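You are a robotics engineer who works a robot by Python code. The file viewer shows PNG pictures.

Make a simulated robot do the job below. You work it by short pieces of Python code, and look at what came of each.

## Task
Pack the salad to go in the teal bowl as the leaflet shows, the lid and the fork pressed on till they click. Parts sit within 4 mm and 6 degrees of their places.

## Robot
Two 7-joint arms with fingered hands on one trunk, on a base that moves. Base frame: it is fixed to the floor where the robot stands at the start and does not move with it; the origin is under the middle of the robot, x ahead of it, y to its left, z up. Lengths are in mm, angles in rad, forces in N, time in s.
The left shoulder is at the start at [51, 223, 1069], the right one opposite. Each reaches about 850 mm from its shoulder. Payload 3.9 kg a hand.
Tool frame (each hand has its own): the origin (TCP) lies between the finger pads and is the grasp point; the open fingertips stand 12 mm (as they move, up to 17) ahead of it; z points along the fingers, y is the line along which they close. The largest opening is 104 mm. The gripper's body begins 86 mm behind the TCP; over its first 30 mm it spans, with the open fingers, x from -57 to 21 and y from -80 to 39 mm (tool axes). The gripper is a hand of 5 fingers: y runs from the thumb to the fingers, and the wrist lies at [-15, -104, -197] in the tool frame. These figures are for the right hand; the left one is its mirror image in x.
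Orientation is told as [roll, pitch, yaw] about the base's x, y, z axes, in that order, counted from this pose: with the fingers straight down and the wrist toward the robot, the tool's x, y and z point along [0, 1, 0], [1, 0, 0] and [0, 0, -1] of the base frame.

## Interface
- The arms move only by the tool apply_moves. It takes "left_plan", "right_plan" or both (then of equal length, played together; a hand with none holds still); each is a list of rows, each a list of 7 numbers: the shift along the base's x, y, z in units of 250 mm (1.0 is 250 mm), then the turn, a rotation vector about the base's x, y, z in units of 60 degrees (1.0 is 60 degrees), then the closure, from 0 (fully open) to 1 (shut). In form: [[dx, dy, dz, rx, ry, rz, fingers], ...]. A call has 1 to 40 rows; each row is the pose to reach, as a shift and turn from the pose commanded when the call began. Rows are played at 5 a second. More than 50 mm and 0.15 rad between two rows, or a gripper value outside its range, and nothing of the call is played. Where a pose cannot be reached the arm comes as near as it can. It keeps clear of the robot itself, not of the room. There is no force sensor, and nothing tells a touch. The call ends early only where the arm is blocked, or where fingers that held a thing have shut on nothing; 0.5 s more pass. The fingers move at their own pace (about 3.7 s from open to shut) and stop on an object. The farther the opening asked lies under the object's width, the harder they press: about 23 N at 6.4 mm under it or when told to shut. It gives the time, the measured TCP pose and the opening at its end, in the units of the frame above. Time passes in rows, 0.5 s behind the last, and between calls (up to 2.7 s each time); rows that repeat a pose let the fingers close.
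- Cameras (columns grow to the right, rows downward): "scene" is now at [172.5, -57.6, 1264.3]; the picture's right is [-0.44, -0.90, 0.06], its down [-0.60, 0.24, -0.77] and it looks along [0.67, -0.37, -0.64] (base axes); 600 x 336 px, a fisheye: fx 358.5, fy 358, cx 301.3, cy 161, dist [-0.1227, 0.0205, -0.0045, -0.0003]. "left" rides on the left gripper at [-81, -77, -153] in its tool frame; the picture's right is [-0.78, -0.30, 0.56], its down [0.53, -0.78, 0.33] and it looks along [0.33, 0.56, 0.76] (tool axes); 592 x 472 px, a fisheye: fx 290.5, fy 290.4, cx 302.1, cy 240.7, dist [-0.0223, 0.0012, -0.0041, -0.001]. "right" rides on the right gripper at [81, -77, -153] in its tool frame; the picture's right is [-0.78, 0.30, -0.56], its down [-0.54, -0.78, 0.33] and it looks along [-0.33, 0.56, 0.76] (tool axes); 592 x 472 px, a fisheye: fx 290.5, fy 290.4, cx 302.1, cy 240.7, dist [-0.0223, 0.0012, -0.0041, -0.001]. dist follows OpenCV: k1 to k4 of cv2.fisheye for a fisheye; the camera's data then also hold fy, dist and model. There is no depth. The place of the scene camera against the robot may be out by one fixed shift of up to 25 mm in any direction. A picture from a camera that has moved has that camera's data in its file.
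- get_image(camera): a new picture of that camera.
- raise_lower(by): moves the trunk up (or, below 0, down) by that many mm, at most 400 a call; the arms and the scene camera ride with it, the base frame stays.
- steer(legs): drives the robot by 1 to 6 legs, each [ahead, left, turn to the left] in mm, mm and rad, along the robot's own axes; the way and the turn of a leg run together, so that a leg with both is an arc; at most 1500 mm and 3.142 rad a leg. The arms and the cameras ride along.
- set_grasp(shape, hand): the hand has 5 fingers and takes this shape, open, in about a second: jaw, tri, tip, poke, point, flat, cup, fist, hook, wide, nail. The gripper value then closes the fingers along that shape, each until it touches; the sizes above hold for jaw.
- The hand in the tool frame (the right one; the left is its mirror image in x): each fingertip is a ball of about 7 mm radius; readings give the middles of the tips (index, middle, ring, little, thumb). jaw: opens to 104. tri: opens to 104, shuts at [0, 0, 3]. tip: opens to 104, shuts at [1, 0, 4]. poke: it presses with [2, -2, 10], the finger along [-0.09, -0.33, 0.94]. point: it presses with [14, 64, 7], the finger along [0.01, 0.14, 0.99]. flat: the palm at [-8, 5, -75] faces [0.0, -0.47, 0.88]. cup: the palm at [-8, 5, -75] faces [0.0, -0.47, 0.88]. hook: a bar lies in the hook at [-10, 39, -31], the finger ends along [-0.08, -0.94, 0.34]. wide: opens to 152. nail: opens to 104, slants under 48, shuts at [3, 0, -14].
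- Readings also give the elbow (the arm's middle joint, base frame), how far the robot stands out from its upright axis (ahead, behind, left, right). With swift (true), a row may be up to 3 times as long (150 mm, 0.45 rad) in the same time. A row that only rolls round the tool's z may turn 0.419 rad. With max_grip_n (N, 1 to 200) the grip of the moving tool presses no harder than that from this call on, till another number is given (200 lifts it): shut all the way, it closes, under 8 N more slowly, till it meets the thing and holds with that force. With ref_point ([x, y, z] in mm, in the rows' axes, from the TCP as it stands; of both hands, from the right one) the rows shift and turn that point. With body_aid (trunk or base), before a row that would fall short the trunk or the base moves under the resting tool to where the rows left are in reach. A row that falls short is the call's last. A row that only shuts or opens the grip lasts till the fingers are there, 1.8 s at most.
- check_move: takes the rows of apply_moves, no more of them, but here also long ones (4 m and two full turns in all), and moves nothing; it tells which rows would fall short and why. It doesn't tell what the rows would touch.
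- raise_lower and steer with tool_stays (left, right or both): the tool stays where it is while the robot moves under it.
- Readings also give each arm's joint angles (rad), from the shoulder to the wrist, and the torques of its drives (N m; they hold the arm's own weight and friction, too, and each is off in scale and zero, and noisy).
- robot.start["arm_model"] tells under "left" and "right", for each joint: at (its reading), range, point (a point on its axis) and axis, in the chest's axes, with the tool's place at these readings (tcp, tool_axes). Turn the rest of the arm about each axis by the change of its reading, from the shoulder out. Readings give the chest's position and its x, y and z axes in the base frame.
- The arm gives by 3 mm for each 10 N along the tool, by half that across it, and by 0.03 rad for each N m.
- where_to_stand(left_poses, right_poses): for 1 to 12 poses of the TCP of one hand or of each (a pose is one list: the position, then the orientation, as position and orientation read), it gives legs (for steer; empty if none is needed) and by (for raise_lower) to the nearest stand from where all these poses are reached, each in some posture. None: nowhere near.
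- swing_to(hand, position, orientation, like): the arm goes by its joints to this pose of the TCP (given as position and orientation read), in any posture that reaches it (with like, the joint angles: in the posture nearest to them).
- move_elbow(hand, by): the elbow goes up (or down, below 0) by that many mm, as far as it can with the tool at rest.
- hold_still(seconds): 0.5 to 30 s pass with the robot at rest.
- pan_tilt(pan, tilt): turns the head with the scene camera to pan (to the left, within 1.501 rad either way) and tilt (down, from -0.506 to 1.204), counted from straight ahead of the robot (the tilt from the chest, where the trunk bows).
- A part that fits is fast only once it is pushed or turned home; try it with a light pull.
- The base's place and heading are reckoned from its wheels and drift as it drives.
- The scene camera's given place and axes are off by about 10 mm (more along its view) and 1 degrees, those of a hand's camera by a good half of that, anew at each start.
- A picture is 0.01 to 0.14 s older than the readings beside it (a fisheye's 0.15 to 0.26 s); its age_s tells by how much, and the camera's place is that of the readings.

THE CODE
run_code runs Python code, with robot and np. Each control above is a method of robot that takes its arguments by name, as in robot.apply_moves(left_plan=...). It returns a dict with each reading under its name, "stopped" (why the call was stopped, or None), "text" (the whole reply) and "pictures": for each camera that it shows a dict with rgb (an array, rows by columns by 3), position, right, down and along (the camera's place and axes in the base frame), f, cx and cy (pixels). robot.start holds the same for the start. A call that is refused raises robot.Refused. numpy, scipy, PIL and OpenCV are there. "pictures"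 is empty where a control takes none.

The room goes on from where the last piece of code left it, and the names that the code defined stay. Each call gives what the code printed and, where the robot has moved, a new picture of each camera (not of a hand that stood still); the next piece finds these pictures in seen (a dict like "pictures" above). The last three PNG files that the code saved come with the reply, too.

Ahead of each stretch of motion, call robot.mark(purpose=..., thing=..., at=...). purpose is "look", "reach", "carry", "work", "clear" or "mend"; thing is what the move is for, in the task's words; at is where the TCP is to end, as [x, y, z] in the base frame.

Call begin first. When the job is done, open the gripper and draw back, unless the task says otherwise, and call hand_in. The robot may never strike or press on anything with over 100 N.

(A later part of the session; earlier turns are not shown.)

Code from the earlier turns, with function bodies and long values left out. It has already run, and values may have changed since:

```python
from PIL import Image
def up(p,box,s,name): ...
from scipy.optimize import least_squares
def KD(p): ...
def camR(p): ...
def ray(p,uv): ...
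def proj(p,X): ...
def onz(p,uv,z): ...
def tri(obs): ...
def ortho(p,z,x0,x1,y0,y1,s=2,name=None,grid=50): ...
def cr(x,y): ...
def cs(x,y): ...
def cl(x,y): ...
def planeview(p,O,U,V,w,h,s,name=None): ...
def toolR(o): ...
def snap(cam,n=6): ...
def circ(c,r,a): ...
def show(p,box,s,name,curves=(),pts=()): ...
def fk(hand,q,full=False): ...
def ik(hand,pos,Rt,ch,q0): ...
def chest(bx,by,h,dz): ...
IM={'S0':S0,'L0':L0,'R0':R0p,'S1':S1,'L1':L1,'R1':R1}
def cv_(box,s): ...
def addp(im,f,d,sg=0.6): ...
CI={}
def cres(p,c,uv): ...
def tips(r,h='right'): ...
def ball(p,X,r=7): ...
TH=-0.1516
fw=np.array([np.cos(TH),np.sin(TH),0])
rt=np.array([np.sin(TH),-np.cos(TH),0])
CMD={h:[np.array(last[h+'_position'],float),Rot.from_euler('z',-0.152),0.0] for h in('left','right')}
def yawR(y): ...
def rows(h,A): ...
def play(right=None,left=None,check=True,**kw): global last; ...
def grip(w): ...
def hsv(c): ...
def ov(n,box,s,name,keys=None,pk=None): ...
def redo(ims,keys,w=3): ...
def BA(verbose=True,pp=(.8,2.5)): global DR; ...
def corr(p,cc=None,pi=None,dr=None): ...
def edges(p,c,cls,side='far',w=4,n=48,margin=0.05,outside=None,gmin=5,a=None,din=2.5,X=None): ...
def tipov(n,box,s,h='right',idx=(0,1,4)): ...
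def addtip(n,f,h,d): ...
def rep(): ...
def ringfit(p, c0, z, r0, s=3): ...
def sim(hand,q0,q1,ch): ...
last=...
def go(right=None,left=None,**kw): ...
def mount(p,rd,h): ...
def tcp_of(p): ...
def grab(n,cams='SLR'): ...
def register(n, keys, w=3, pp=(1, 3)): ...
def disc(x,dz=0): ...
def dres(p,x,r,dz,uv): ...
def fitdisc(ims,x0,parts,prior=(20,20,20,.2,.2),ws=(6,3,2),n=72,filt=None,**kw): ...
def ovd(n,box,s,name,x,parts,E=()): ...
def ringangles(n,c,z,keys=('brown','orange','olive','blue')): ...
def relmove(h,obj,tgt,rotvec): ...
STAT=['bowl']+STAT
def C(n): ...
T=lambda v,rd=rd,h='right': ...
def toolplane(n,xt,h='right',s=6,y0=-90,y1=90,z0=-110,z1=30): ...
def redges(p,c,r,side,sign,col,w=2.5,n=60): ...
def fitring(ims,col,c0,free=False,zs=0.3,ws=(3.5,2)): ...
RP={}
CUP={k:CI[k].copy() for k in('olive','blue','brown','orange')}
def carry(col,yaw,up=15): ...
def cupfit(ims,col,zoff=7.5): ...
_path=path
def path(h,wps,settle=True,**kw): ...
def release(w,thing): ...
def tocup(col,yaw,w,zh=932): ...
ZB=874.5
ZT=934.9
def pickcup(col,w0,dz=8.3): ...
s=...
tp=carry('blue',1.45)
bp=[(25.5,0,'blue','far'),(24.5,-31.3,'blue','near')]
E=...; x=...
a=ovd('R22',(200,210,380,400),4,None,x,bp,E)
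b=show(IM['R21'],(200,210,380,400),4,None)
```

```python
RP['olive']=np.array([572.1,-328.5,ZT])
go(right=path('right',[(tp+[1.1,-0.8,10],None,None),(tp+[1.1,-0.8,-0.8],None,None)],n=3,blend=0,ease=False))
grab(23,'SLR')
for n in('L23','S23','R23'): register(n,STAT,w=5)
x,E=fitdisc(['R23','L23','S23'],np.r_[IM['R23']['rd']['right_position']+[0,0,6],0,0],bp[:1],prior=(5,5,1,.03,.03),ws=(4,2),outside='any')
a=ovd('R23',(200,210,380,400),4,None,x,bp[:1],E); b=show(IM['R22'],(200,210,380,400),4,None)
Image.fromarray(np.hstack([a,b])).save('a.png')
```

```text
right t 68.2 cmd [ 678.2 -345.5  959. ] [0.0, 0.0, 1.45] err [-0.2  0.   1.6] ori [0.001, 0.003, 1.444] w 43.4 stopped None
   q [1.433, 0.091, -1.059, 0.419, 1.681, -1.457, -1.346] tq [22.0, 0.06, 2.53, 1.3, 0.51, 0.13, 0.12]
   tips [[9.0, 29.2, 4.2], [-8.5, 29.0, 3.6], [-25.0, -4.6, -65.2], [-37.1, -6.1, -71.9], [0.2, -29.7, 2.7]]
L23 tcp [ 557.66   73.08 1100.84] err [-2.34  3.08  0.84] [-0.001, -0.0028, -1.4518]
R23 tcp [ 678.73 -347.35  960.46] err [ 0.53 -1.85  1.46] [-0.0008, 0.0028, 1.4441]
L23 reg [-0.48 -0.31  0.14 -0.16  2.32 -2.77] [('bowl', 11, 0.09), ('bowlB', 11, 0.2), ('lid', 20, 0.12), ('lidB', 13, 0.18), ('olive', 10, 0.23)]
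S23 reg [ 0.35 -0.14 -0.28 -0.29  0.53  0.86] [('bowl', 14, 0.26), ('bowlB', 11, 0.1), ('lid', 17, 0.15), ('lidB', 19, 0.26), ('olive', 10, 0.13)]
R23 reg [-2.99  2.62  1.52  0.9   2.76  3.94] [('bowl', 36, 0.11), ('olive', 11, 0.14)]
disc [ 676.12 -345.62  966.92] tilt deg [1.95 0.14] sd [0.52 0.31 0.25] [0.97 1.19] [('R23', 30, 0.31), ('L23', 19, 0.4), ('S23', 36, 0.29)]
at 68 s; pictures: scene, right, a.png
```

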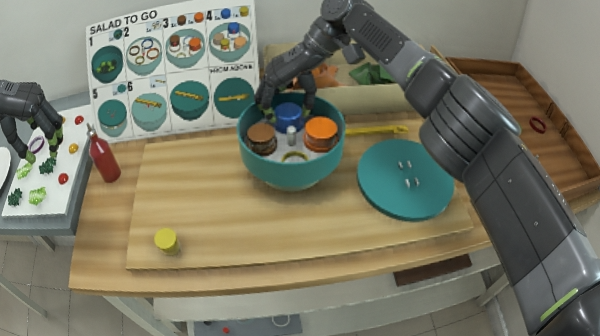

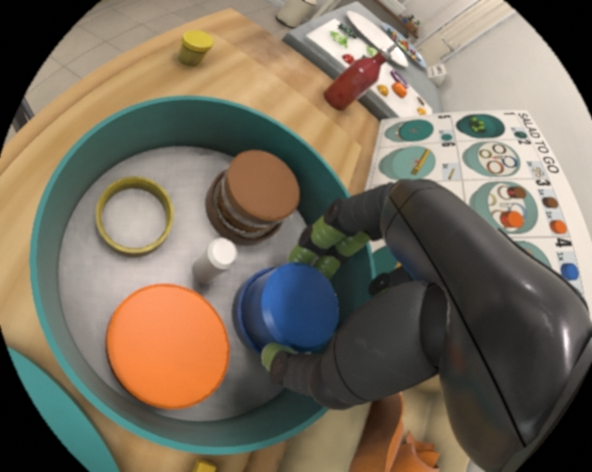

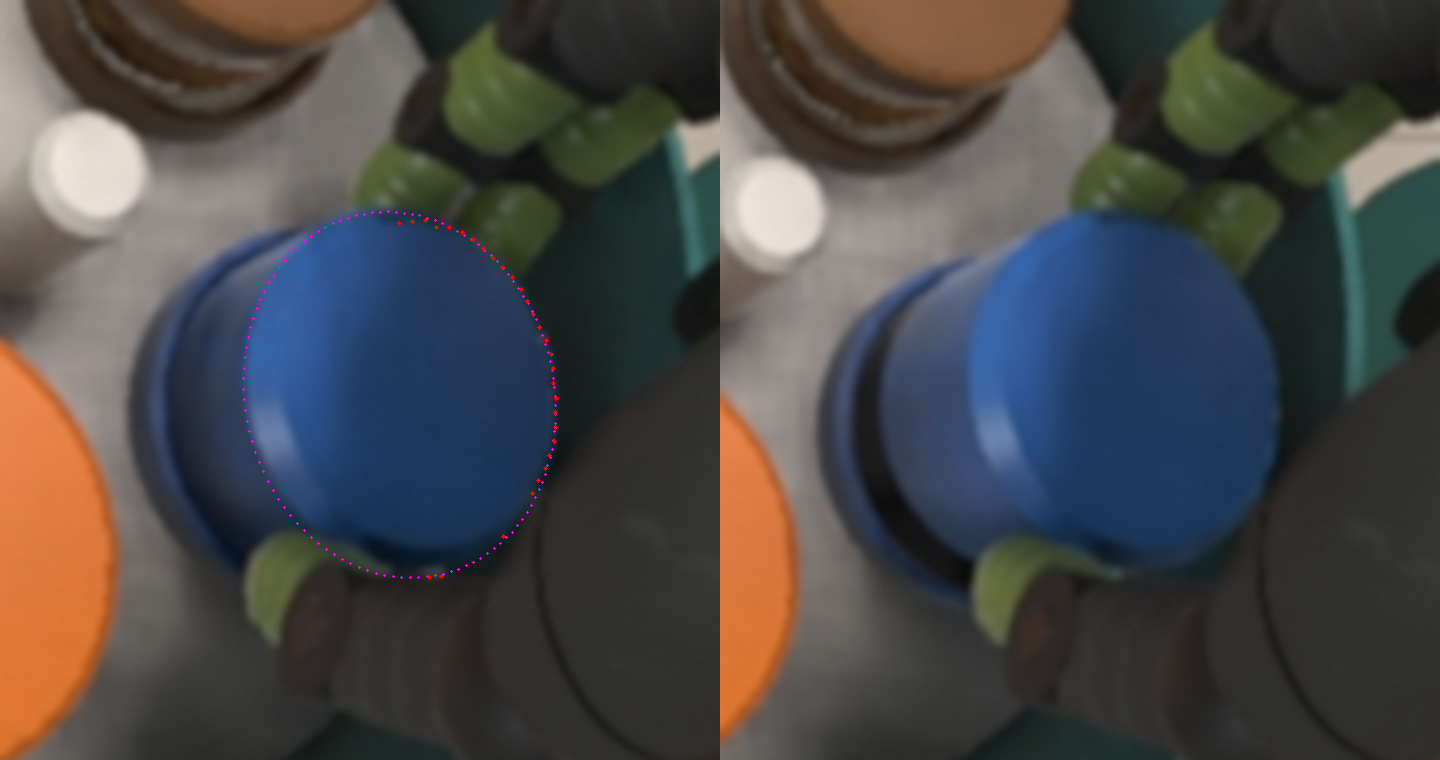

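```python
release(60,'blue cup')
tocup('olive',1.0,60)
grab(24,'SLR')
for n in('L24','S24','R24'): register(n,STAT,w=5)
x,E=fitdisc(['L24','S24'],np.r_[RP['blue'][:2],966,0,0],bp[:1],prior=(5,5,3,.05,.05),ws=(4,2),outside='any')
ov('R24',(100,100,450,472),2.5,'a.png',STAT,[]);
```

```text
right t 69.7 cmd [ 678.2 -345.5  959. ] [0.0, 0.0, 1.45] err [0.  0.  1.2] ori [0.001, 0.002, 1.445] w 60.2 stopped None
   q [1.433, 0.091, -1.061, 0.419, 1.681, -1.457, -1.346] tq [22.29, 0.23, 2.61, 1.32, 0.65, 0.21, 0.2]
   tips [[8.8, 35.9, 3.5], [-8.2, 37.0, 4.3], [-25.2, -7.6, -58.4], [-36.5, -9.2, -63.4], [-0.2, -38.9, 3.0]]
right t 73.2 cmd [498.14 -85.14 932.  ] [0.0, 0.0, 1.0] err [-0.84  0.34  0.1 ] ori [-0.002, 0.003, 0.999] w 60.5 stopped None
   q [1.281, 0.098, -1.431, 1.625, 1.035, -1.086, 0.377] tq [16.54, -1.65, 6.37, 0.62, -0.37, 1.09, 0.21]
   tips [[8.8, 35.9, 3.5], [-8.2, 37.0, 4.3], [-24.5, -7.6, -55.8], [-37.2, -7.5, -61.6], [-0.2, -38.9, 3.0]]
L24 tcp [ 557.68   73.2  1100.74] err [-2.32  3.2   0.74] [-0.001, -0.0028, -1.4516]
R24 tcp [496.62 -85.1  929.89] err [-1.52  0.04 -2.11] [-0.0034, 0.0051, 0.9991]
L24 reg [-0.86 -0.32  0.15 -1.07  2.73 -1.34] [('bowl', 21, 0.2), ('bowlB', 6, 0.2), ('lid', 6, 0.01), ('olive', 6, 0.21)]
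S24 reg [ 0.16 -0.03 -0.08 -0.87  0.53  1.42] [('bowl', 18, 0.12), ('lidB', 12, 0.2), ('olive', 6, 0.15)]
R24 reg [ 0.4   0.62  0.96  0.94 -1.43  0.48] [('olive', 12, 0.15)]
disc [ 675.44 -342.67  966.1 ] tilt deg [-4.97 -3.45] sd [0.6  0.38 0.46] [1.46 1.68] [('L24', 36, 0.08), ('S24', 37, 0.1)]
at 73 s; pictures: scene, right, a.png
```

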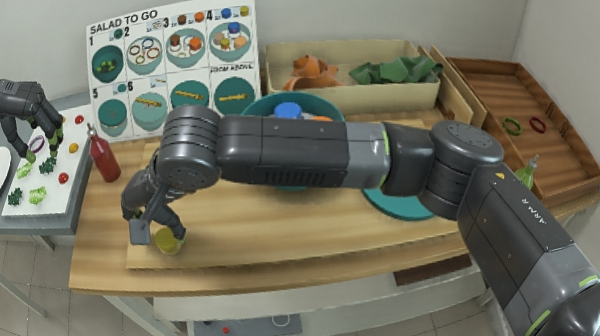

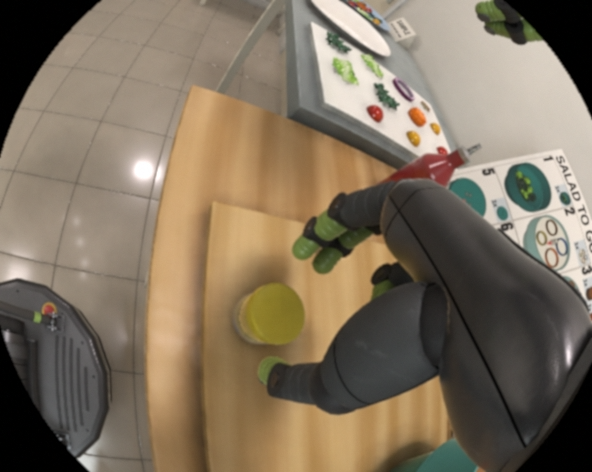

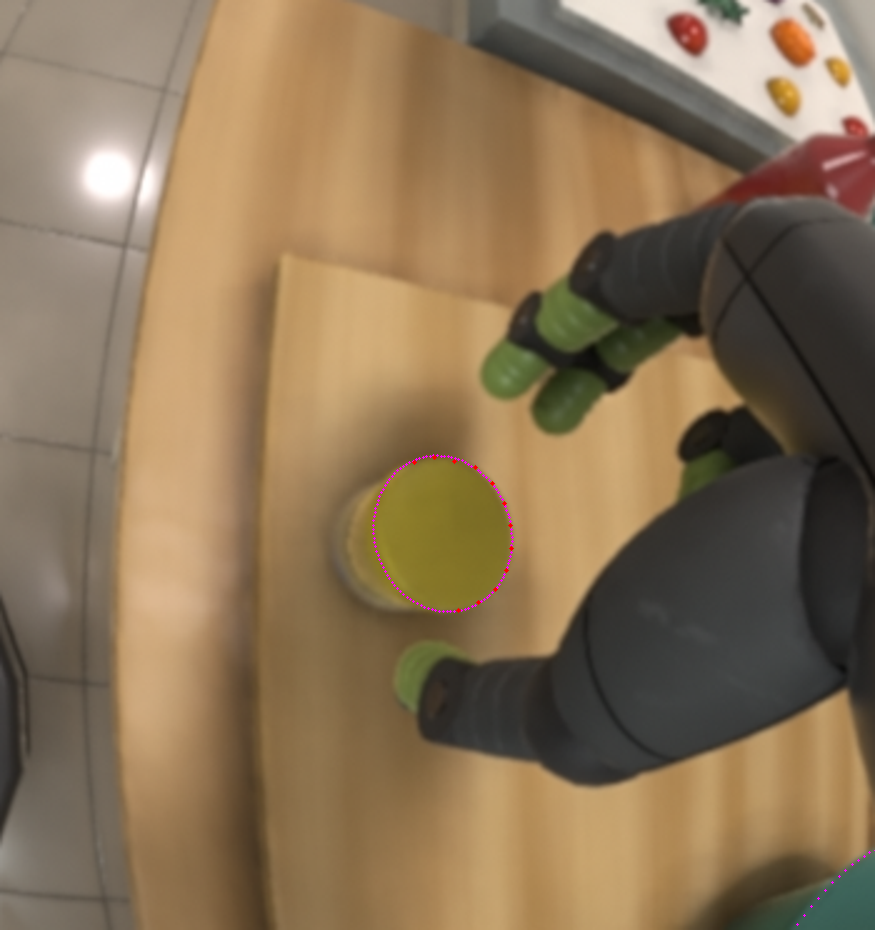

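```python
pickcup('olive',54); grab(25,'R')
assert 27<last['right_gripper_width']<42
tp=carry('olive',1.25)
grab(26,'SLR')
for n in('L26','S26','R26'): register(n,STAT,w=6)
x,E=cupfit(['R26','L26','S26'],'olive'); y=fitring(['R26','L26'],'olive',RP['olive'])
a=ovd('R26',(200,210,380,400),4,None,x,[(19.95,0,0,0),(18.2,-33.5,0,0)],E); b=show(IM['R25'],(200,210,380,400),4,None)
Image.fromarray(np.hstack([a,b])).save('a.png')
```

```text
right t 75.5 cmd [498.14 -85.14 899.74] [0.0, 0.0, 1.0] err [ 0.16  0.94 -0.44] ori [-0.002, 0.003, 0.999] w 32.4 stopped None
   q [1.225, 0.098, -1.463, 1.599, 0.984, -1.037, 0.367] tq [16.34, -1.63, 6.21, 0.73, -0.32, 1.0, 0.17]
   tips [[9.0, 21.0, 4.4], [-7.8, 22.7, 3.0], [-24.9, -6.5, -59.5], [-35.9, -6.7, -65.9], [-0.5, -25.3, 3.5]]
R25 tcp [495.05 -84.5  898.82] err [-3.08  0.64 -0.92] [-0.0017, 0.003, 1.0]
right t 79.2 cmd [ 572.1  -328.5   975.14] [0.0, 0.0, 1.25] err [ 1.4  -0.1   0.06] ori [0.005, 0.0, 1.245] w 32.8 stopped None
   q [1.272, 0.536, -1.141, 1.452, 1.611, -1.244, -0.593] tq [18.26, 1.27, 6.13, 0.89, 0.29, 1.02, 0.17]
   tips [[9.0, 21.0, 4.4], [-7.8, 22.7, 3.0], [-24.9, -4.8, -66.2], [-37.1, -5.0, -72.0], [-0.5, -25.3, 3.5]]
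L26 tcp [ 557.76   73.22 1100.73] err [-2.24  3.22  0.73] [-0.0012, -0.0027, -1.4514]
R26 tcp [ 571.51 -328.62  975.05] err [-0.59 -0.12 -0.09] [0.0026, 0.0034, 1.2444]
L26 reg [-0.6   0.22  0.14 -0.75  1.38 -3.66] [('bowl', 14, 0.2), ('bowlB', 11, 0.12), ('lid', 18, 0.08), ('lidB', 13, 0.18)]
S26 reg [ 0.33 -0.17 -0.29 -0.75  0.79  1.08] [('bowl', 11, 0.2), ('bowlB', 10, 0.09), ('lid', 27, 0.1), ('lidB', 20, 0.2)]
R26 reg [-0.73  0.53  1.81  0.93 -1.3   0.85] [('bowl', 16, 0.13)]
disc [ 573.   -329.69  986.51] tilt deg [ 0.64 -1.97] sd [0.37 0.19 0.21] [0.95 1.27] [('R26', 38, 0.24), ('L26', 17, 0.15), ('S26', 21, 0.52)]
ring olive ['R26', 'L26'] [ 572.84 -328.01  934.92   20.45   23.31    6.35] 15 0.27
at 79 s; pictures: scene, right, a.png
```

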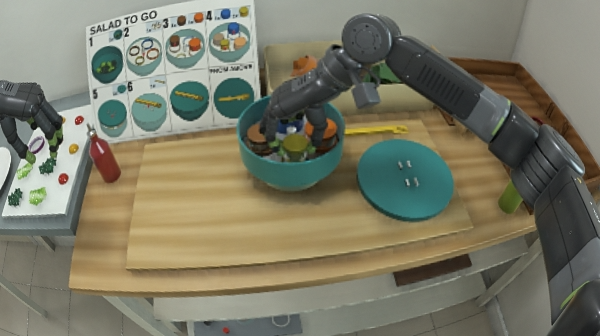

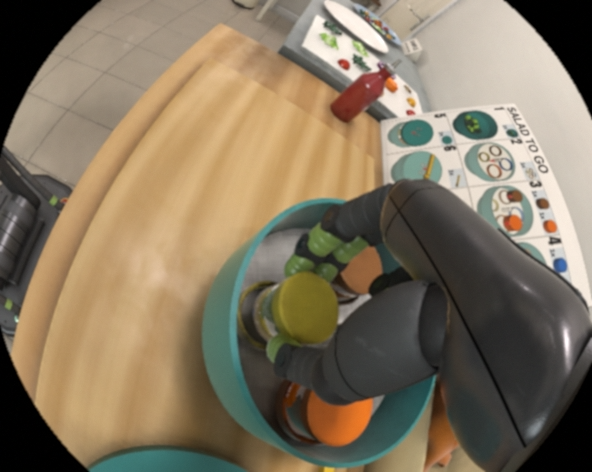

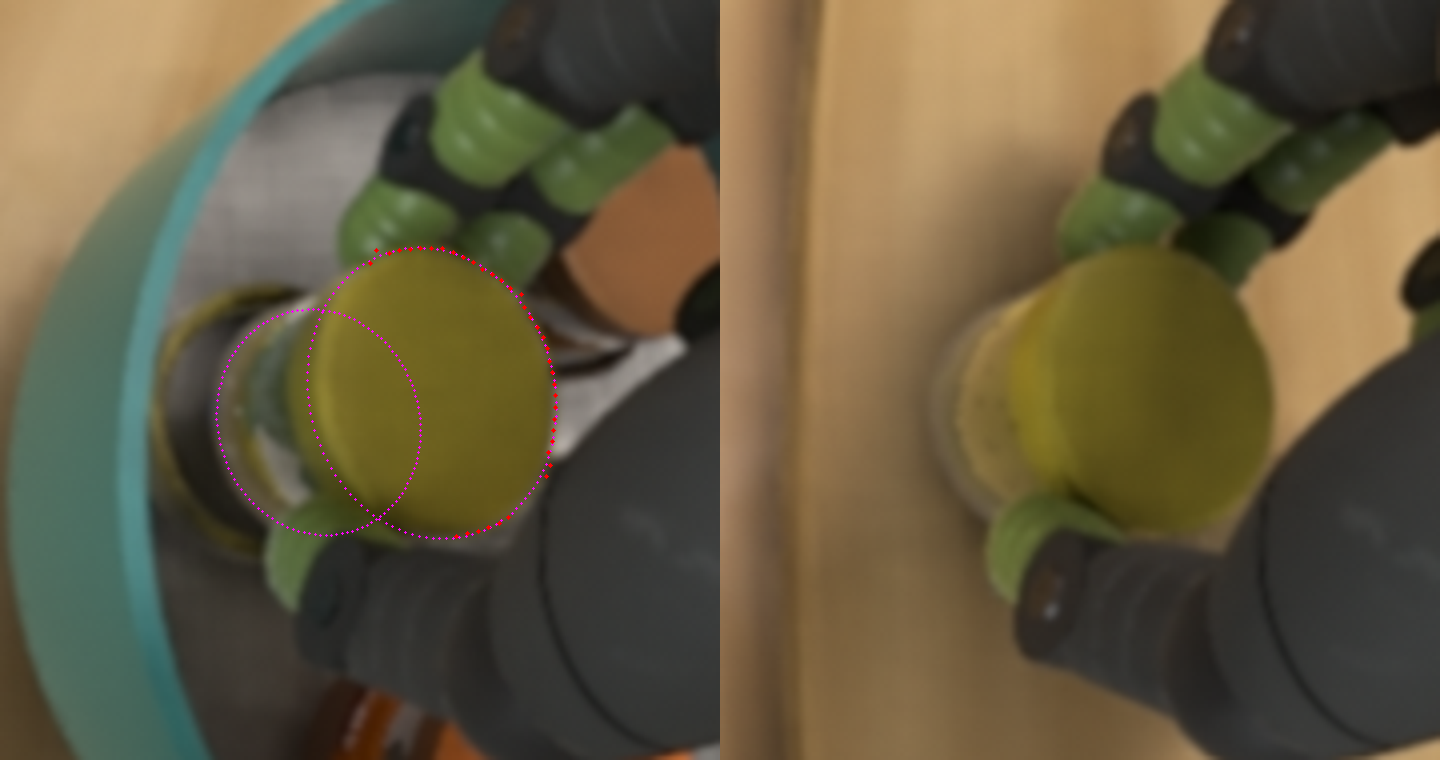

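```python
go(right=path('right',[(tp+[-1.3,1.0,10],None,None),(tp+[-1.3,1.0,-1.5],None,None)],n=3,blend=0,ease=False))
grab(27,'SLR')
for n in('L27','S27','R27'): register(n,STAT,w=5)
x,E=cupfit(['R27','L27','S27'],'olive',9)
a=ovd('R27',(200,210,380,400),4,None,x,[(19.95,0,0,0)],E); b=show(IM['R26'],(200,210,380,400),4,None)
Image.fromarray(np.hstack([a,b])).save('a.png')
# the clips, from the closest views so far
def clipcrop(n,s=12,h=30):
    u=proj(C(n),np.r_[CI['lid'][:2],891]); b=(u[0]-h,u[1]-h,u[0]+h,u[1]+h); b=[int(v) for v in b]; b[2]=b[0]+2*h; b[3]=b[1]+2*h; return show(C(n),b,s,None)
Image.fromarray(np.vstack([np.hstack([clipcrop('L10',9,36),clipcrop('R2',9,36)]),np.hstack([clipcrop('S1',9,36),clipcrop('R4',9,36)])])).save('b.png')
```

```text
right t 80.3 cmd [ 570.8  -327.5   958.64] [0.0, 0.0, 1.25] err [ 1.6  -0.6  -0.54] ori [0.005, 0.002, 1.245] w 32.8 stopped None
   q [1.251, 0.543, -1.168, 1.457, 1.607, -1.206, -0.604] tq [18.75, 0.7, 5.92, 0.49, 0.3, 0.78, 0.25]
   tips [[9.0, 21.0, 4.4], [-7.8, 22.7, 3.0], [-24.9, -4.8, -66.2], [-37.1, -5.0, -72.0], [-0.5, -25.3, 3.5]]
L27 tcp [ 557.74   73.09 1100.73] err [-2.26  3.09  0.73] [-0.0013, -0.0028, -1.4517]
R27 tcp [ 568.98 -327.93  958.43] err [-1.82 -0.43 -0.21] [0.0025, 0.0025, 1.242]
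L27 reg [-0.57  0.28  0.02 -0.94  1.93 -3.16] [('bowl', 12, 0.22), ('bowlB', 10, 0.11), ('lid', 17, 0.07), ('lidB', 13, 0.14)]
S27 reg [ 0.37 -0.21 -0.39 -1.13  0.94  1.42] [('bowl', 13, 0.2), ('bowlB', 9, 0.1), ('lid', 27, 0.1), ('lidB', 20, 0.21)]
R27 reg [-0.16  0.57  0.43  1.06 -0.13  0.77] [('bowl', 11, 0.1)]
disc [ 571.32 -328.96  968.27] tilt deg [ 1.14 -0.62] sd [0.31 0.17 0.2 ] [0.92 1.06] [('R27', 37, 0.29), ('L27', 17, 0.22), ('S27', 37, 0.12)]
at 80 s; pictures: scene, right, a.png, b.png
```

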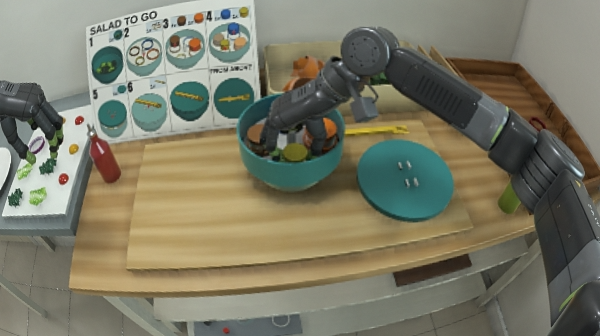

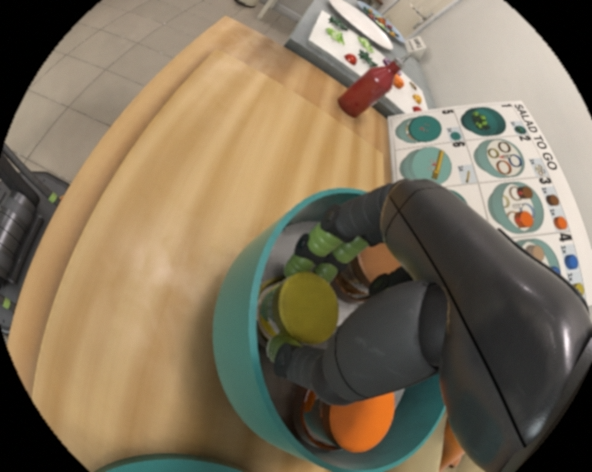

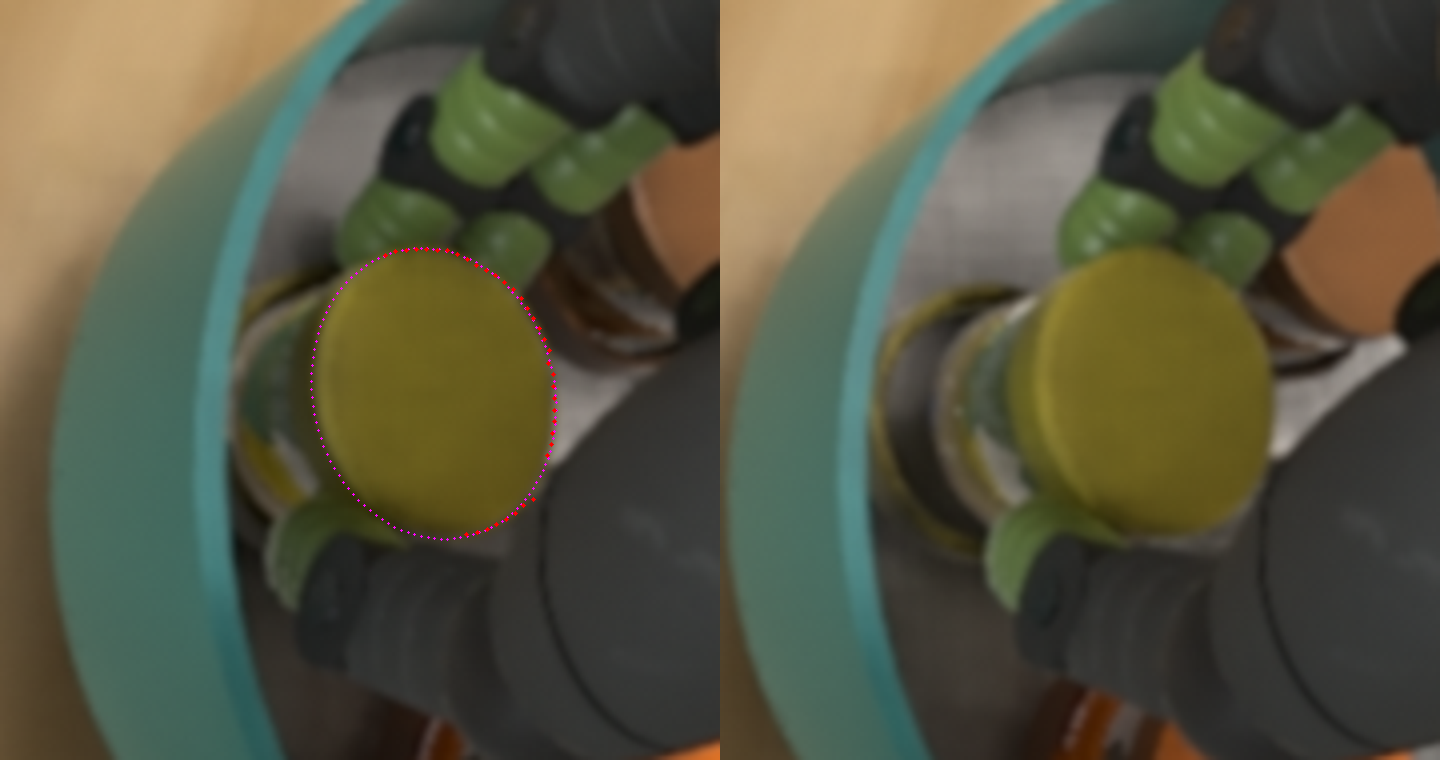

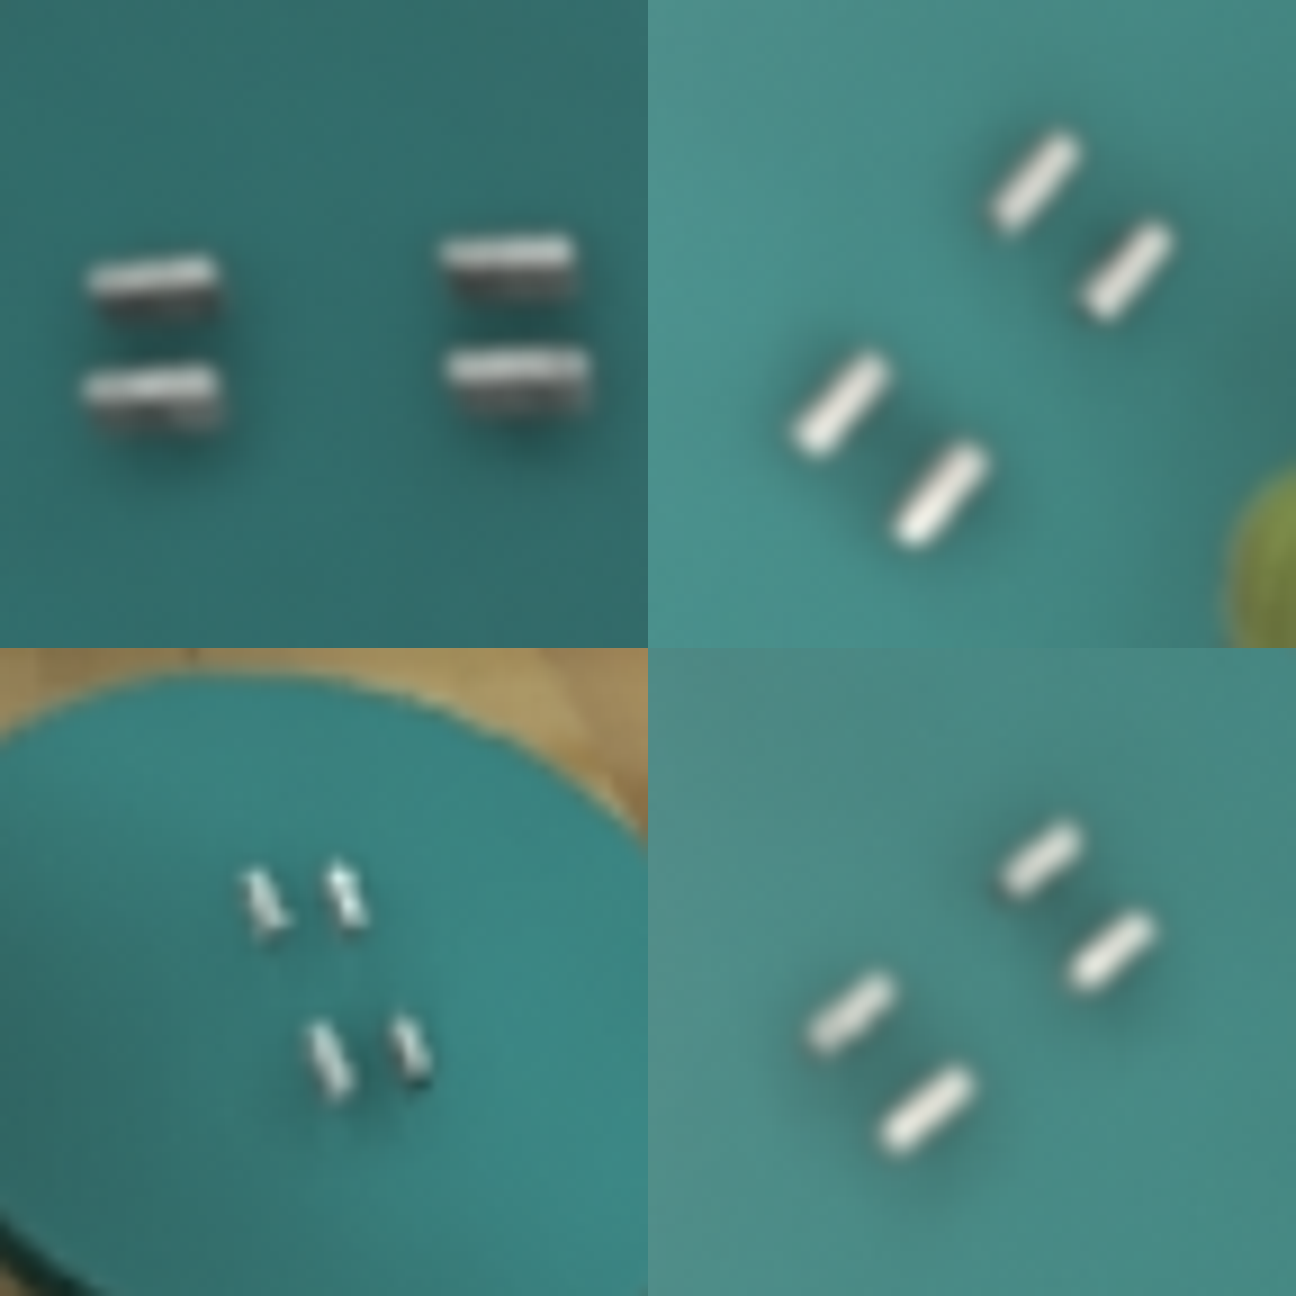

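```python
release(50,'olive cup')
lc=CI['lid'][:3].copy(); gp=lc-22*fw; YL=TH+np.pi/2
robot.mark(purpose='reach',thing='lid',at=[gp[0],gp[1],898])
c=CMD['right'][0]
go(right=path('right',[([c[0],c[1],1020],None,None),([gp[0],gp[1],1015],YL,grip(38)),([gp[0],gp[1],916],None,None)],v=38,w=0.12,blend=30))
grab(28,'SLR')
for n in('L28','S28','R28'): register(n,STAT,w=5)
for col in('orange','brown','blue','olive'):
    x,E=fitdisc(['L28','S28','R28'],np.r_[RP[col][:2],CUP[col][2]+60.4,0,0],[(CUP[col][3],0,col,'far')],prior=(5,5,3,.05,.05),ws=(3,2),outside='any'); print(col,x[:3]-np.r_[RP[col][:2],CUP[col][2]+60.4])
ov('R28',(180,200,400,420),5,'a.png',STAT,['c1','c2','c3','c4']); show(IM['S28'],(220,80,360,200),8,'b.png');
```

```text
right t 81.8 cmd [ 570.8  -327.5   958.64] [0.0, 0.0, 1.25] err [ 1.7  -0.3  -0.04] ori [0.005, 0.0, 1.245] w 49.5 stopped None
   q [1.253, 0.543, -1.168, 1.457, 1.607, -1.206, -0.604] tq [18.39, 1.12, 6.0, 0.63, 0.36, 0.85, 0.19]
   tips [[9.4, 30.4, 4.2], [-8.2, 32.2, 4.0], [-24.9, -7.1, -57.1], [-37.1, -6.8, -64.6], [0.4, -32.8, 3.4]]
right t 84.9 cmd [ 505.17 -535.54  916.  ] [0.0, 0.0, 1.419] err [ 0.53 -1.26 -0.2 ] ori [0.003, 0.006, 1.415] w 39.7 stopped None
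   q [1.093, 0.932, -1.056, 1.389, 1.871, -1.384, -1.239] tq [15.62, 4.58, 6.09, 0.9, 0.58, 0.35, 0.23]
   tips [[8.6, 25.9, 4.7], [-8.9, 26.7, 3.6], [-24.7, -6.4, -54.8], [-35.9, -8.2, -61.2], [-0.1, -27.2, 2.8]]
L28 tcp [ 557.25   72.37 1101.03] err [-2.75  2.37  1.03] [-0.0014, -0.0029, -1.4527]
R28 tcp [ 504.63 -537.27  914.21] err [-0.54 -1.73 -1.79] [0.0006, 0.0034, 1.4156]
L28 reg [-0.5   0.2  -0.01  0.07  1.05 -2.56] [('bowl', 21, 0.12), ('bowlB', 12, 0.18), ('lid', 15, 0.1), ('lidB', 13, 0.21)]
S28 reg [ 0.25 -0.06 -0.16 -0.38  0.73  0.35] [('bowl', 22, 0.2), ('bowlB', 11, 0.08), ('lid', 19, 0.11), ('lidB', 17, 0.35)]
R28 reg [-0.83  1.95  0.47  1.45 -0.13 -0.06] [('bowl', 20, 0.4), ('lid', 22, 0.11), ('lidB', 4, 0.25)]
disc [ 614.7  -388.07  968.54] tilt deg [-0.4  -1.19] sd [0.35 0.36 0.16] [0.56 0.61] [('L28', 37, 0.13), ('S28', 36, 0.29), ('R28', 27, 0.19)]
orange [-1.95  0.94  0.32]
disc [ 631.68 -284.79  968.01] tilt deg [ 2.86 -2.39] sd [0.35 0.54 0.18] [0.78 0.74] [('L28', 34, 0.14), ('S28', 4, 0.8), ('R28', 37, 0.07)]
brown [-1.32 -0.19  0.02]
disc [ 674.88 -344.86  966.71] tilt deg [ 1.79 -5.28] sd [0.34 0.35 0.22] [0.7  0.81] [('L28', 37, 0.25), ('S28', 38, 0.31), ('R28', 38, 0.2)]
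blue [-2.22 -0.16  0.61]
disc [ 570.32 -328.81  969.27] tilt deg [-0.54  0.01] sd [0.33 0.32 0.21] [0.76 0.96] [('L28', 32, 0.26), ('S28', 36, 0.18), ('R28', 29, 0.16)]
olive [-1.78 -0.31  0.83]
at 85 s; pictures: scene, right, a.png, b.png
```

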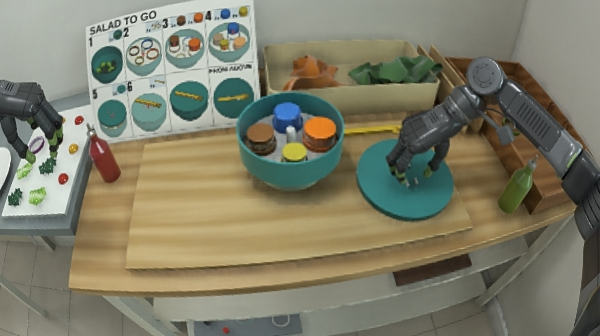

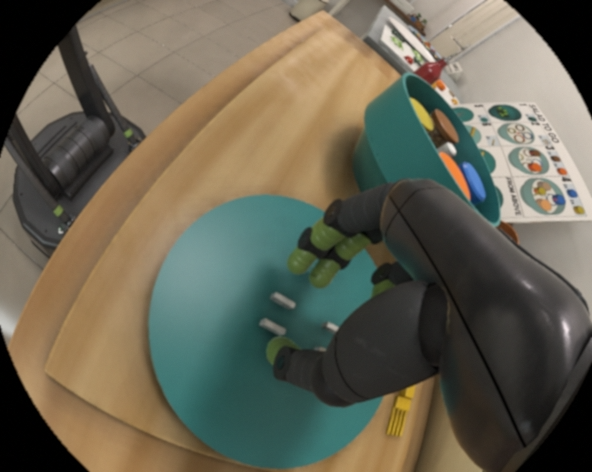

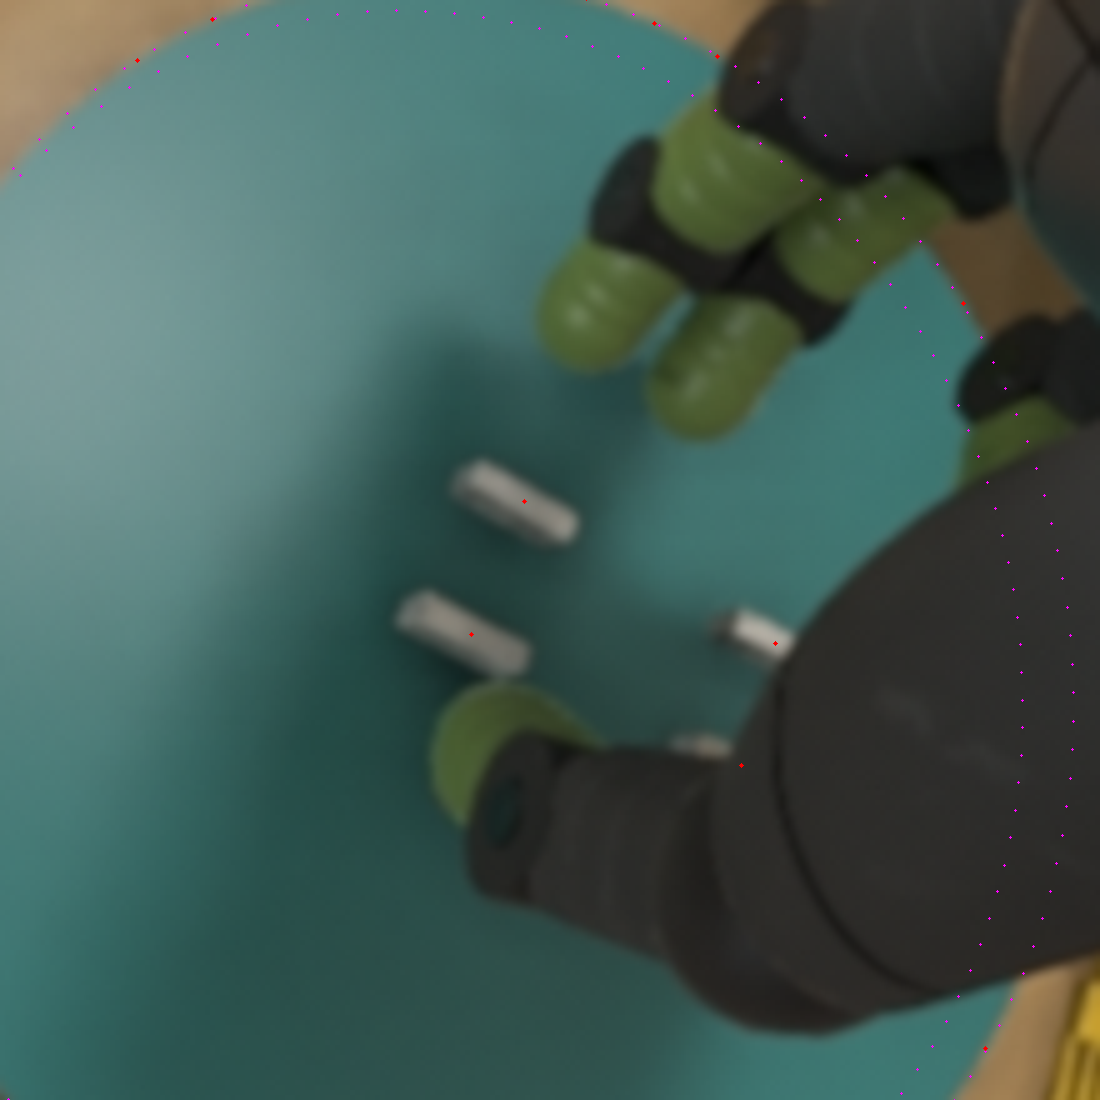

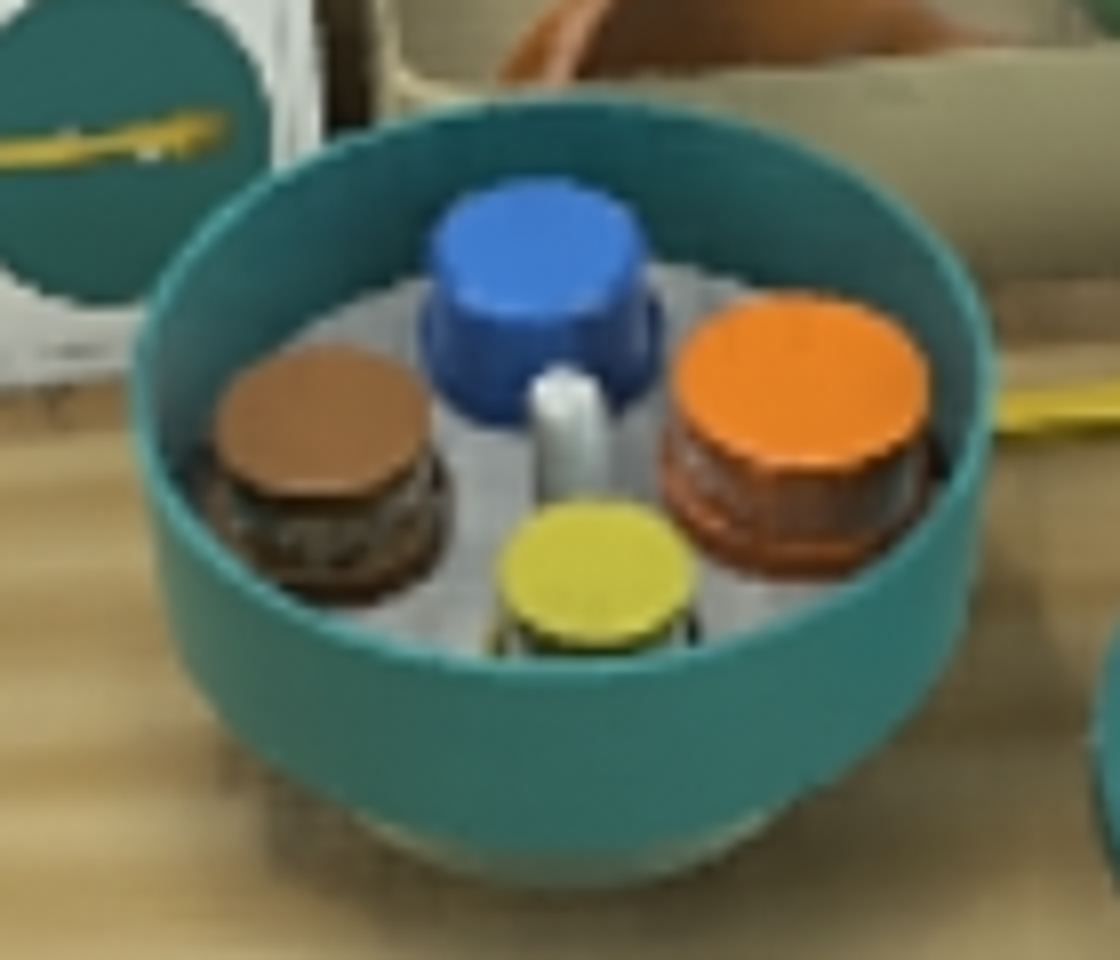

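```python
def intool(n,X):
    # a point of the registered picture, in the tool frame
    p=C(n); q=corr(IM[n]); Xc=(np.asarray(X)-p['position'])@camR(p); Xw=Xc@camR(q).T+q['position']; t,Rt=tcp_of(IM[n]); return (Xw-t)@Rt
def tool2pix(n,v):
    t,Rt=tcp_of(IM[n]); return corr(IM[n]),t+np.asarray(v)@Rt.T
f=cv_((180,200),5)
cl_=onz(C('R28'),np.array([f(524,499),f(473,632)]),893.4); print(cl_,intool('R28',cl_),intool('R28',cl_.mean(0)), intool('R28',CI['lid'][:3]))
def tipshow(n,box,s,name=None):
    q,X=tool2pix(n,np.array(IM[n]['rd']['right_fingertips'])[[0,1,4]]); return show(q,box,s,name,[ball(q,t) for t in X])
tipshow('R28',(230,220,370,390),6,'a.png');
```

```text
[[ 506.42 -526.12  893.4 ]
 [ 503.43 -544.89  893.4 ]] [[-1.2   9.36 21.34]
 [-1.14 -9.66 21.38]] [-1.17 -0.15 21.36] [-23.42  -0.06  27.45]
at 85 s; pictures: a.png
```

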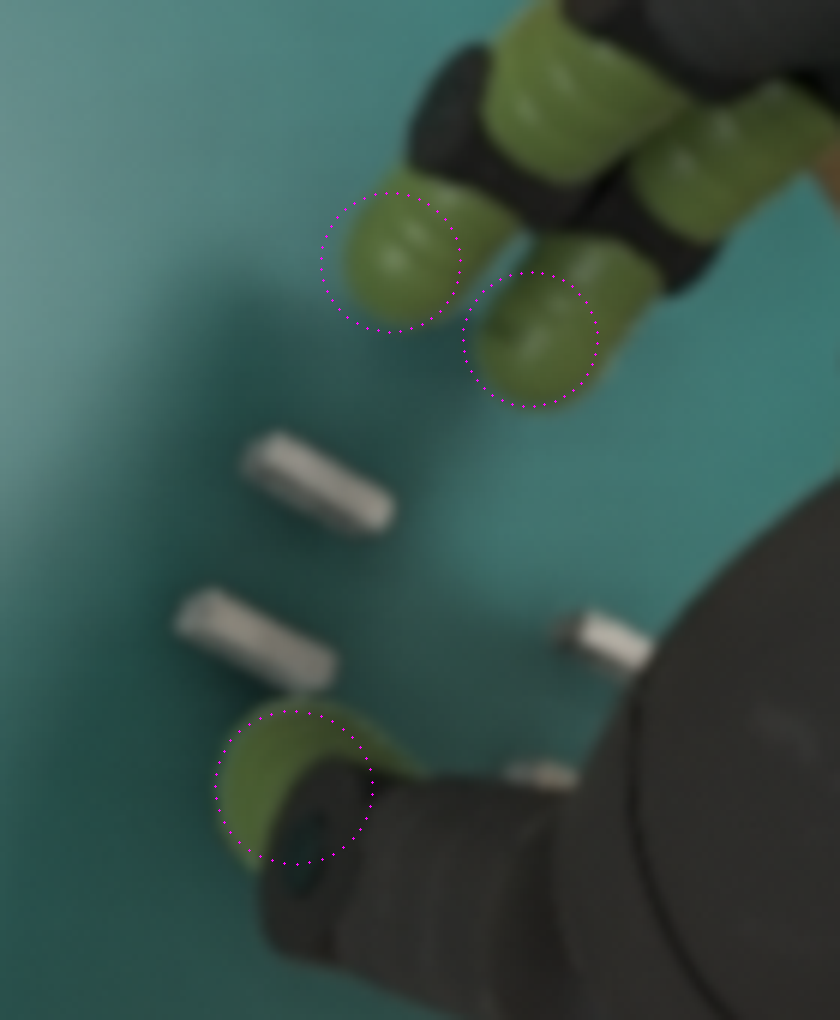

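```python
g=CMD['right'][0]+0.5*fw-[0,0,19]
go(right=path('right',[(g,YL+0.002,grip(30))],n=4))
grab(29,'R'); register('R29',STAT,w=5); print('lid in tool',intool('R29',CI['lid'][:3]))
go(right=_path('right',[(g,None,grip(8))],n=1),max_grip_n=15)
grab(30,'R'); register('R30',STAT,w=5); print('lid in tool',intool('R30',CI['lid'][:3]))
Image.fromarray(np.hstack([tipshow('R29',(240,230,360,390),6),tipshow('R30',(240,230,360,390),6)])).save('a.png')
```

```text
right t 86.5 cmd [ 505.66 -535.62  897.  ] [0.0, 0.0, 1.421] err [-0.16 -0.18  1.1 ] ori [0.0, 0.003, 1.424] w 28.9 stopped None
   q [1.065, 0.92, -1.058, 1.368, 1.862, -1.365, -1.271] tq [14.35, 4.18, 4.74, 0.15, 0.39, 0.15, 0.09]
   tips [[8.6, 21.3, 3.4], [-9.6, 22.1, 3.6], [-24.7, -6.4, -54.8], [-35.7, -9.3, -62.0], [-0.2, -23.0, 3.1]]
R29 tcp [ 503.71 -536.64  898.16] err [-1.95 -1.03  1.16] [0.0007, 0.0038, 1.4232]
R29 reg [-0.25  1.77 -0.42  2.5  -1.05 -4.31] [('bowl', 24, 0.42), ('lid', 21, 0.16), ('lidB', 4, 0.28)]
lid in tool [-23.44  -0.44  10.65]
right t 87.8 cmd [ 505.66 -535.62  897.  ] [0.0, 0.0, 1.421] err [ 0.04 -1.28  2.  ] ori [0.0, 0.003, 1.424] w 17.0 stopped None
   q [1.068, 0.918, -1.058, 1.365, 1.862, -1.368, -1.272] tq [13.26, 4.04, 4.56, 0.37, 0.24, 0.33, 0.14]
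   tips [[9.2, 14.6, 4.3], [-8.5, 14.9, 3.7], [-25.0, -5.8, -60.9], [-37.2, -6.6, -67.5], [-0.1, -15.5, 3.5]]
R30 tcp [ 505.16 -537.06  900.53] err [-0.5  -1.44  3.53] [0.0005, 0.0032, 1.4233]
R30 reg [-0.49  1.8  -1.47  1.42 -0.44  1.36] [('bowl', 25, 0.32), ('lid', 22, 0.1), ('lidB', 4, 0.22)]
lid in tool [-22.59  -0.6   11.86]
at 88 s; pictures: scene, right, a.png
```

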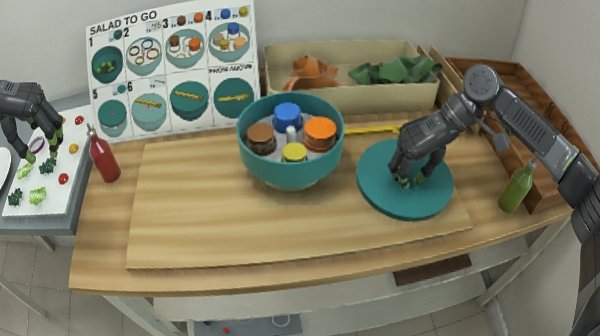

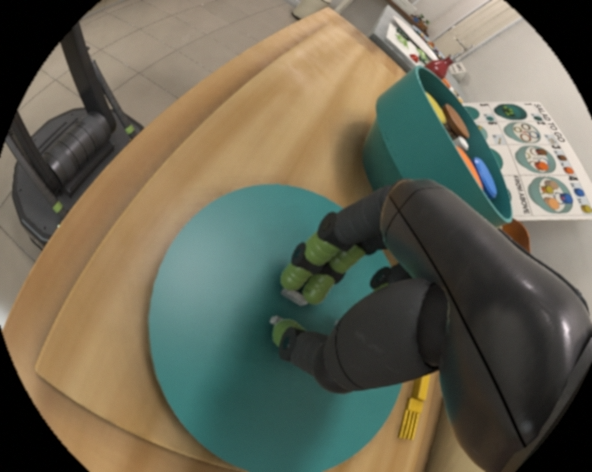

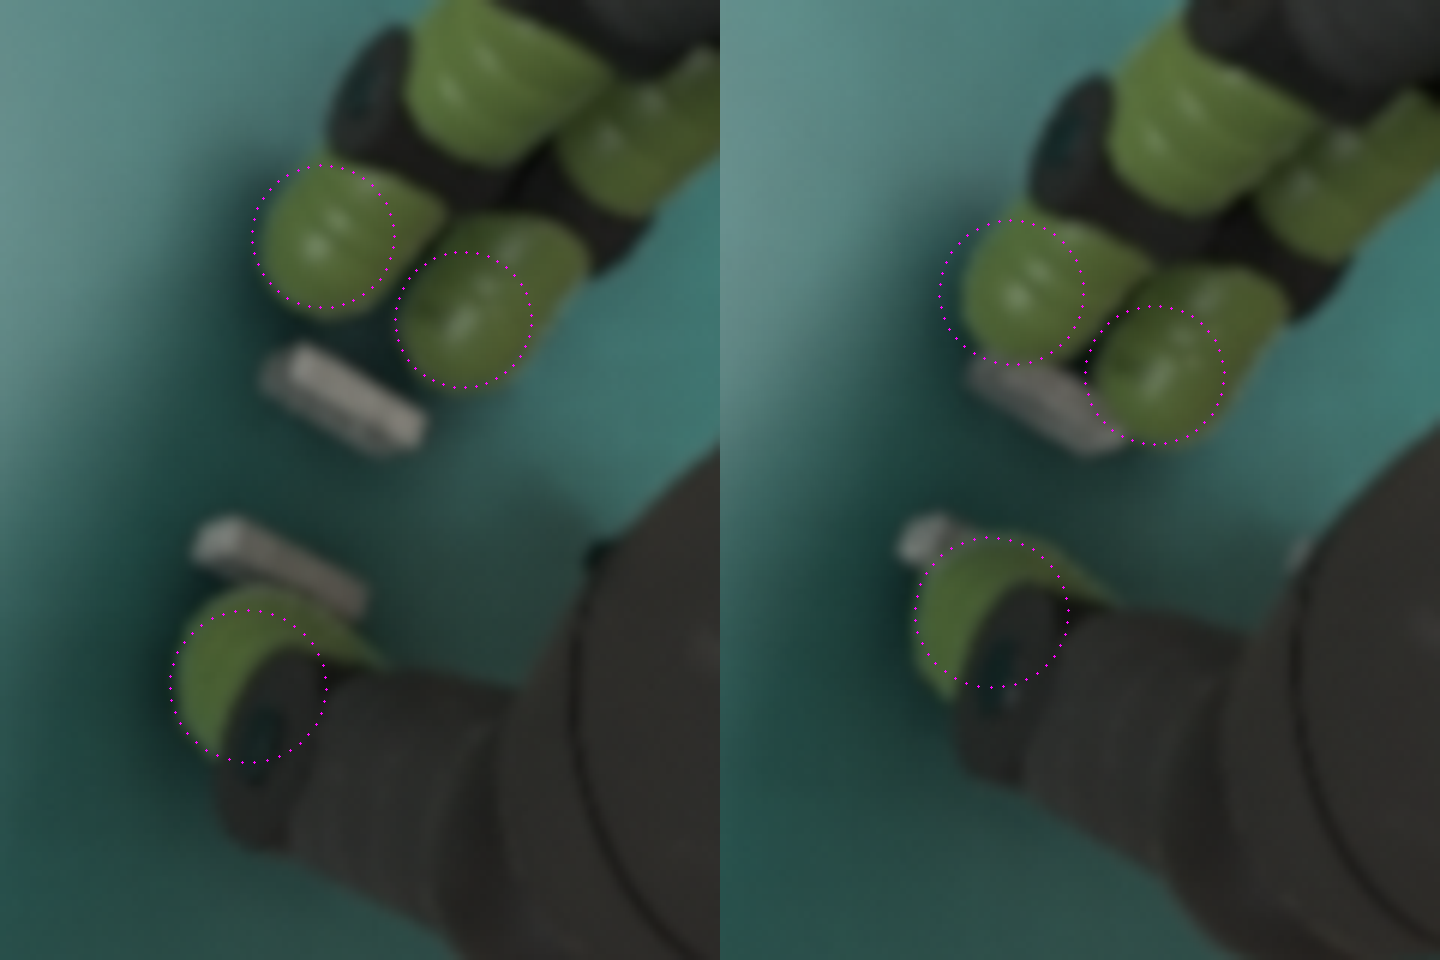

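```python
robot.mark(purpose='carry',thing='lid',at=[*(CI['bowl'][:2]-22*rt[:2]),996])
go(right=path('right',[(g+[0,0,11],None,None)],n=4))
grab(31,'SLR')
ST2=['bowl','bowlB']
for n in('L31','S31','R31'): register(n,ST2,w=5)
LP=[(98.45,0,'teal','far'),(98.4,-11.9,'teal','near')]
x,E=fitdisc(['R31','S31','L31'],np.r_[lc+[0,0,4],0,0],LP,ws=(8,3,2)); print(intool('R31',x[:3]))
Image.fromarray(np.hstack([tipshow('R30',(240,230,360,390),6),tipshow('R31',(240,230,360,390),6)])).save('a.png')
```

```text
right t 89.3 cmd [ 505.66 -535.62  908.  ] [0.0, 0.0, 1.421] err [ 1.64 -0.08  0.9 ] ori [0.002, 0.003, 1.424] w 9.4 stopped stopped in row 5 (right hand): the held thing left the tool; the commanded pose is now the measured one
   q [1.08, 0.922, -1.051, 1.374, 1.864, -1.386, -1.258] tq [15.47, 3.74, 5.81, 0.54, 0.59, 0.33, 0.17]
   tips [[8.3, 11.6, 4.0], [-8.4, 11.4, 3.8], [-24.8, -6.5, -55.8], [-35.9, -9.3, -62.1], [0.4, -11.6, 2.0]]
!! stopped in row 5 (right hand): the held thing left the tool; the commanded pose is now the measured one
L31 tcp [ 557.24   72.37 1101.12] err [-2.76  2.37  1.12] [-0.0015, -0.0029, -1.4527]
R31 tcp [ 505.38 -537.24  908.1 ] err [-0.29 -1.62  0.1 ] [0.002, 0.0046, 1.422]
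L31 reg [-0.51  0.17 -0.05  0.02  1.04 -1.94] [('bowl', 21, 0.11), ('bowlB', 11, 0.28)]
S31 reg [ 0.14 -0.02 -0.2  -0.12  0.61  0.07] [('bowl', 22, 0.19), ('bowlB', 11, 0.1)]
R31 reg [-0.64  0.75  0.25  0.92 -0.86  2.76] [('bowl', 23, 0.29)]
disc [ 525.96 -540.25  887.06] tilt deg [ 0.03 -0.12] sd [0.13 0.15 0.14] [0.15 0.16] [('R31', 34, 0.16), ('R31', 5, 0.15), ('S31', 28, 0.23), ('S31', 21, 0.62), ('L31', 24, 0.08), ('L31', 18, 0.35)]
[-21.64  -0.89  21.38]
at 89 s; pictures: scene, right, a.png
```

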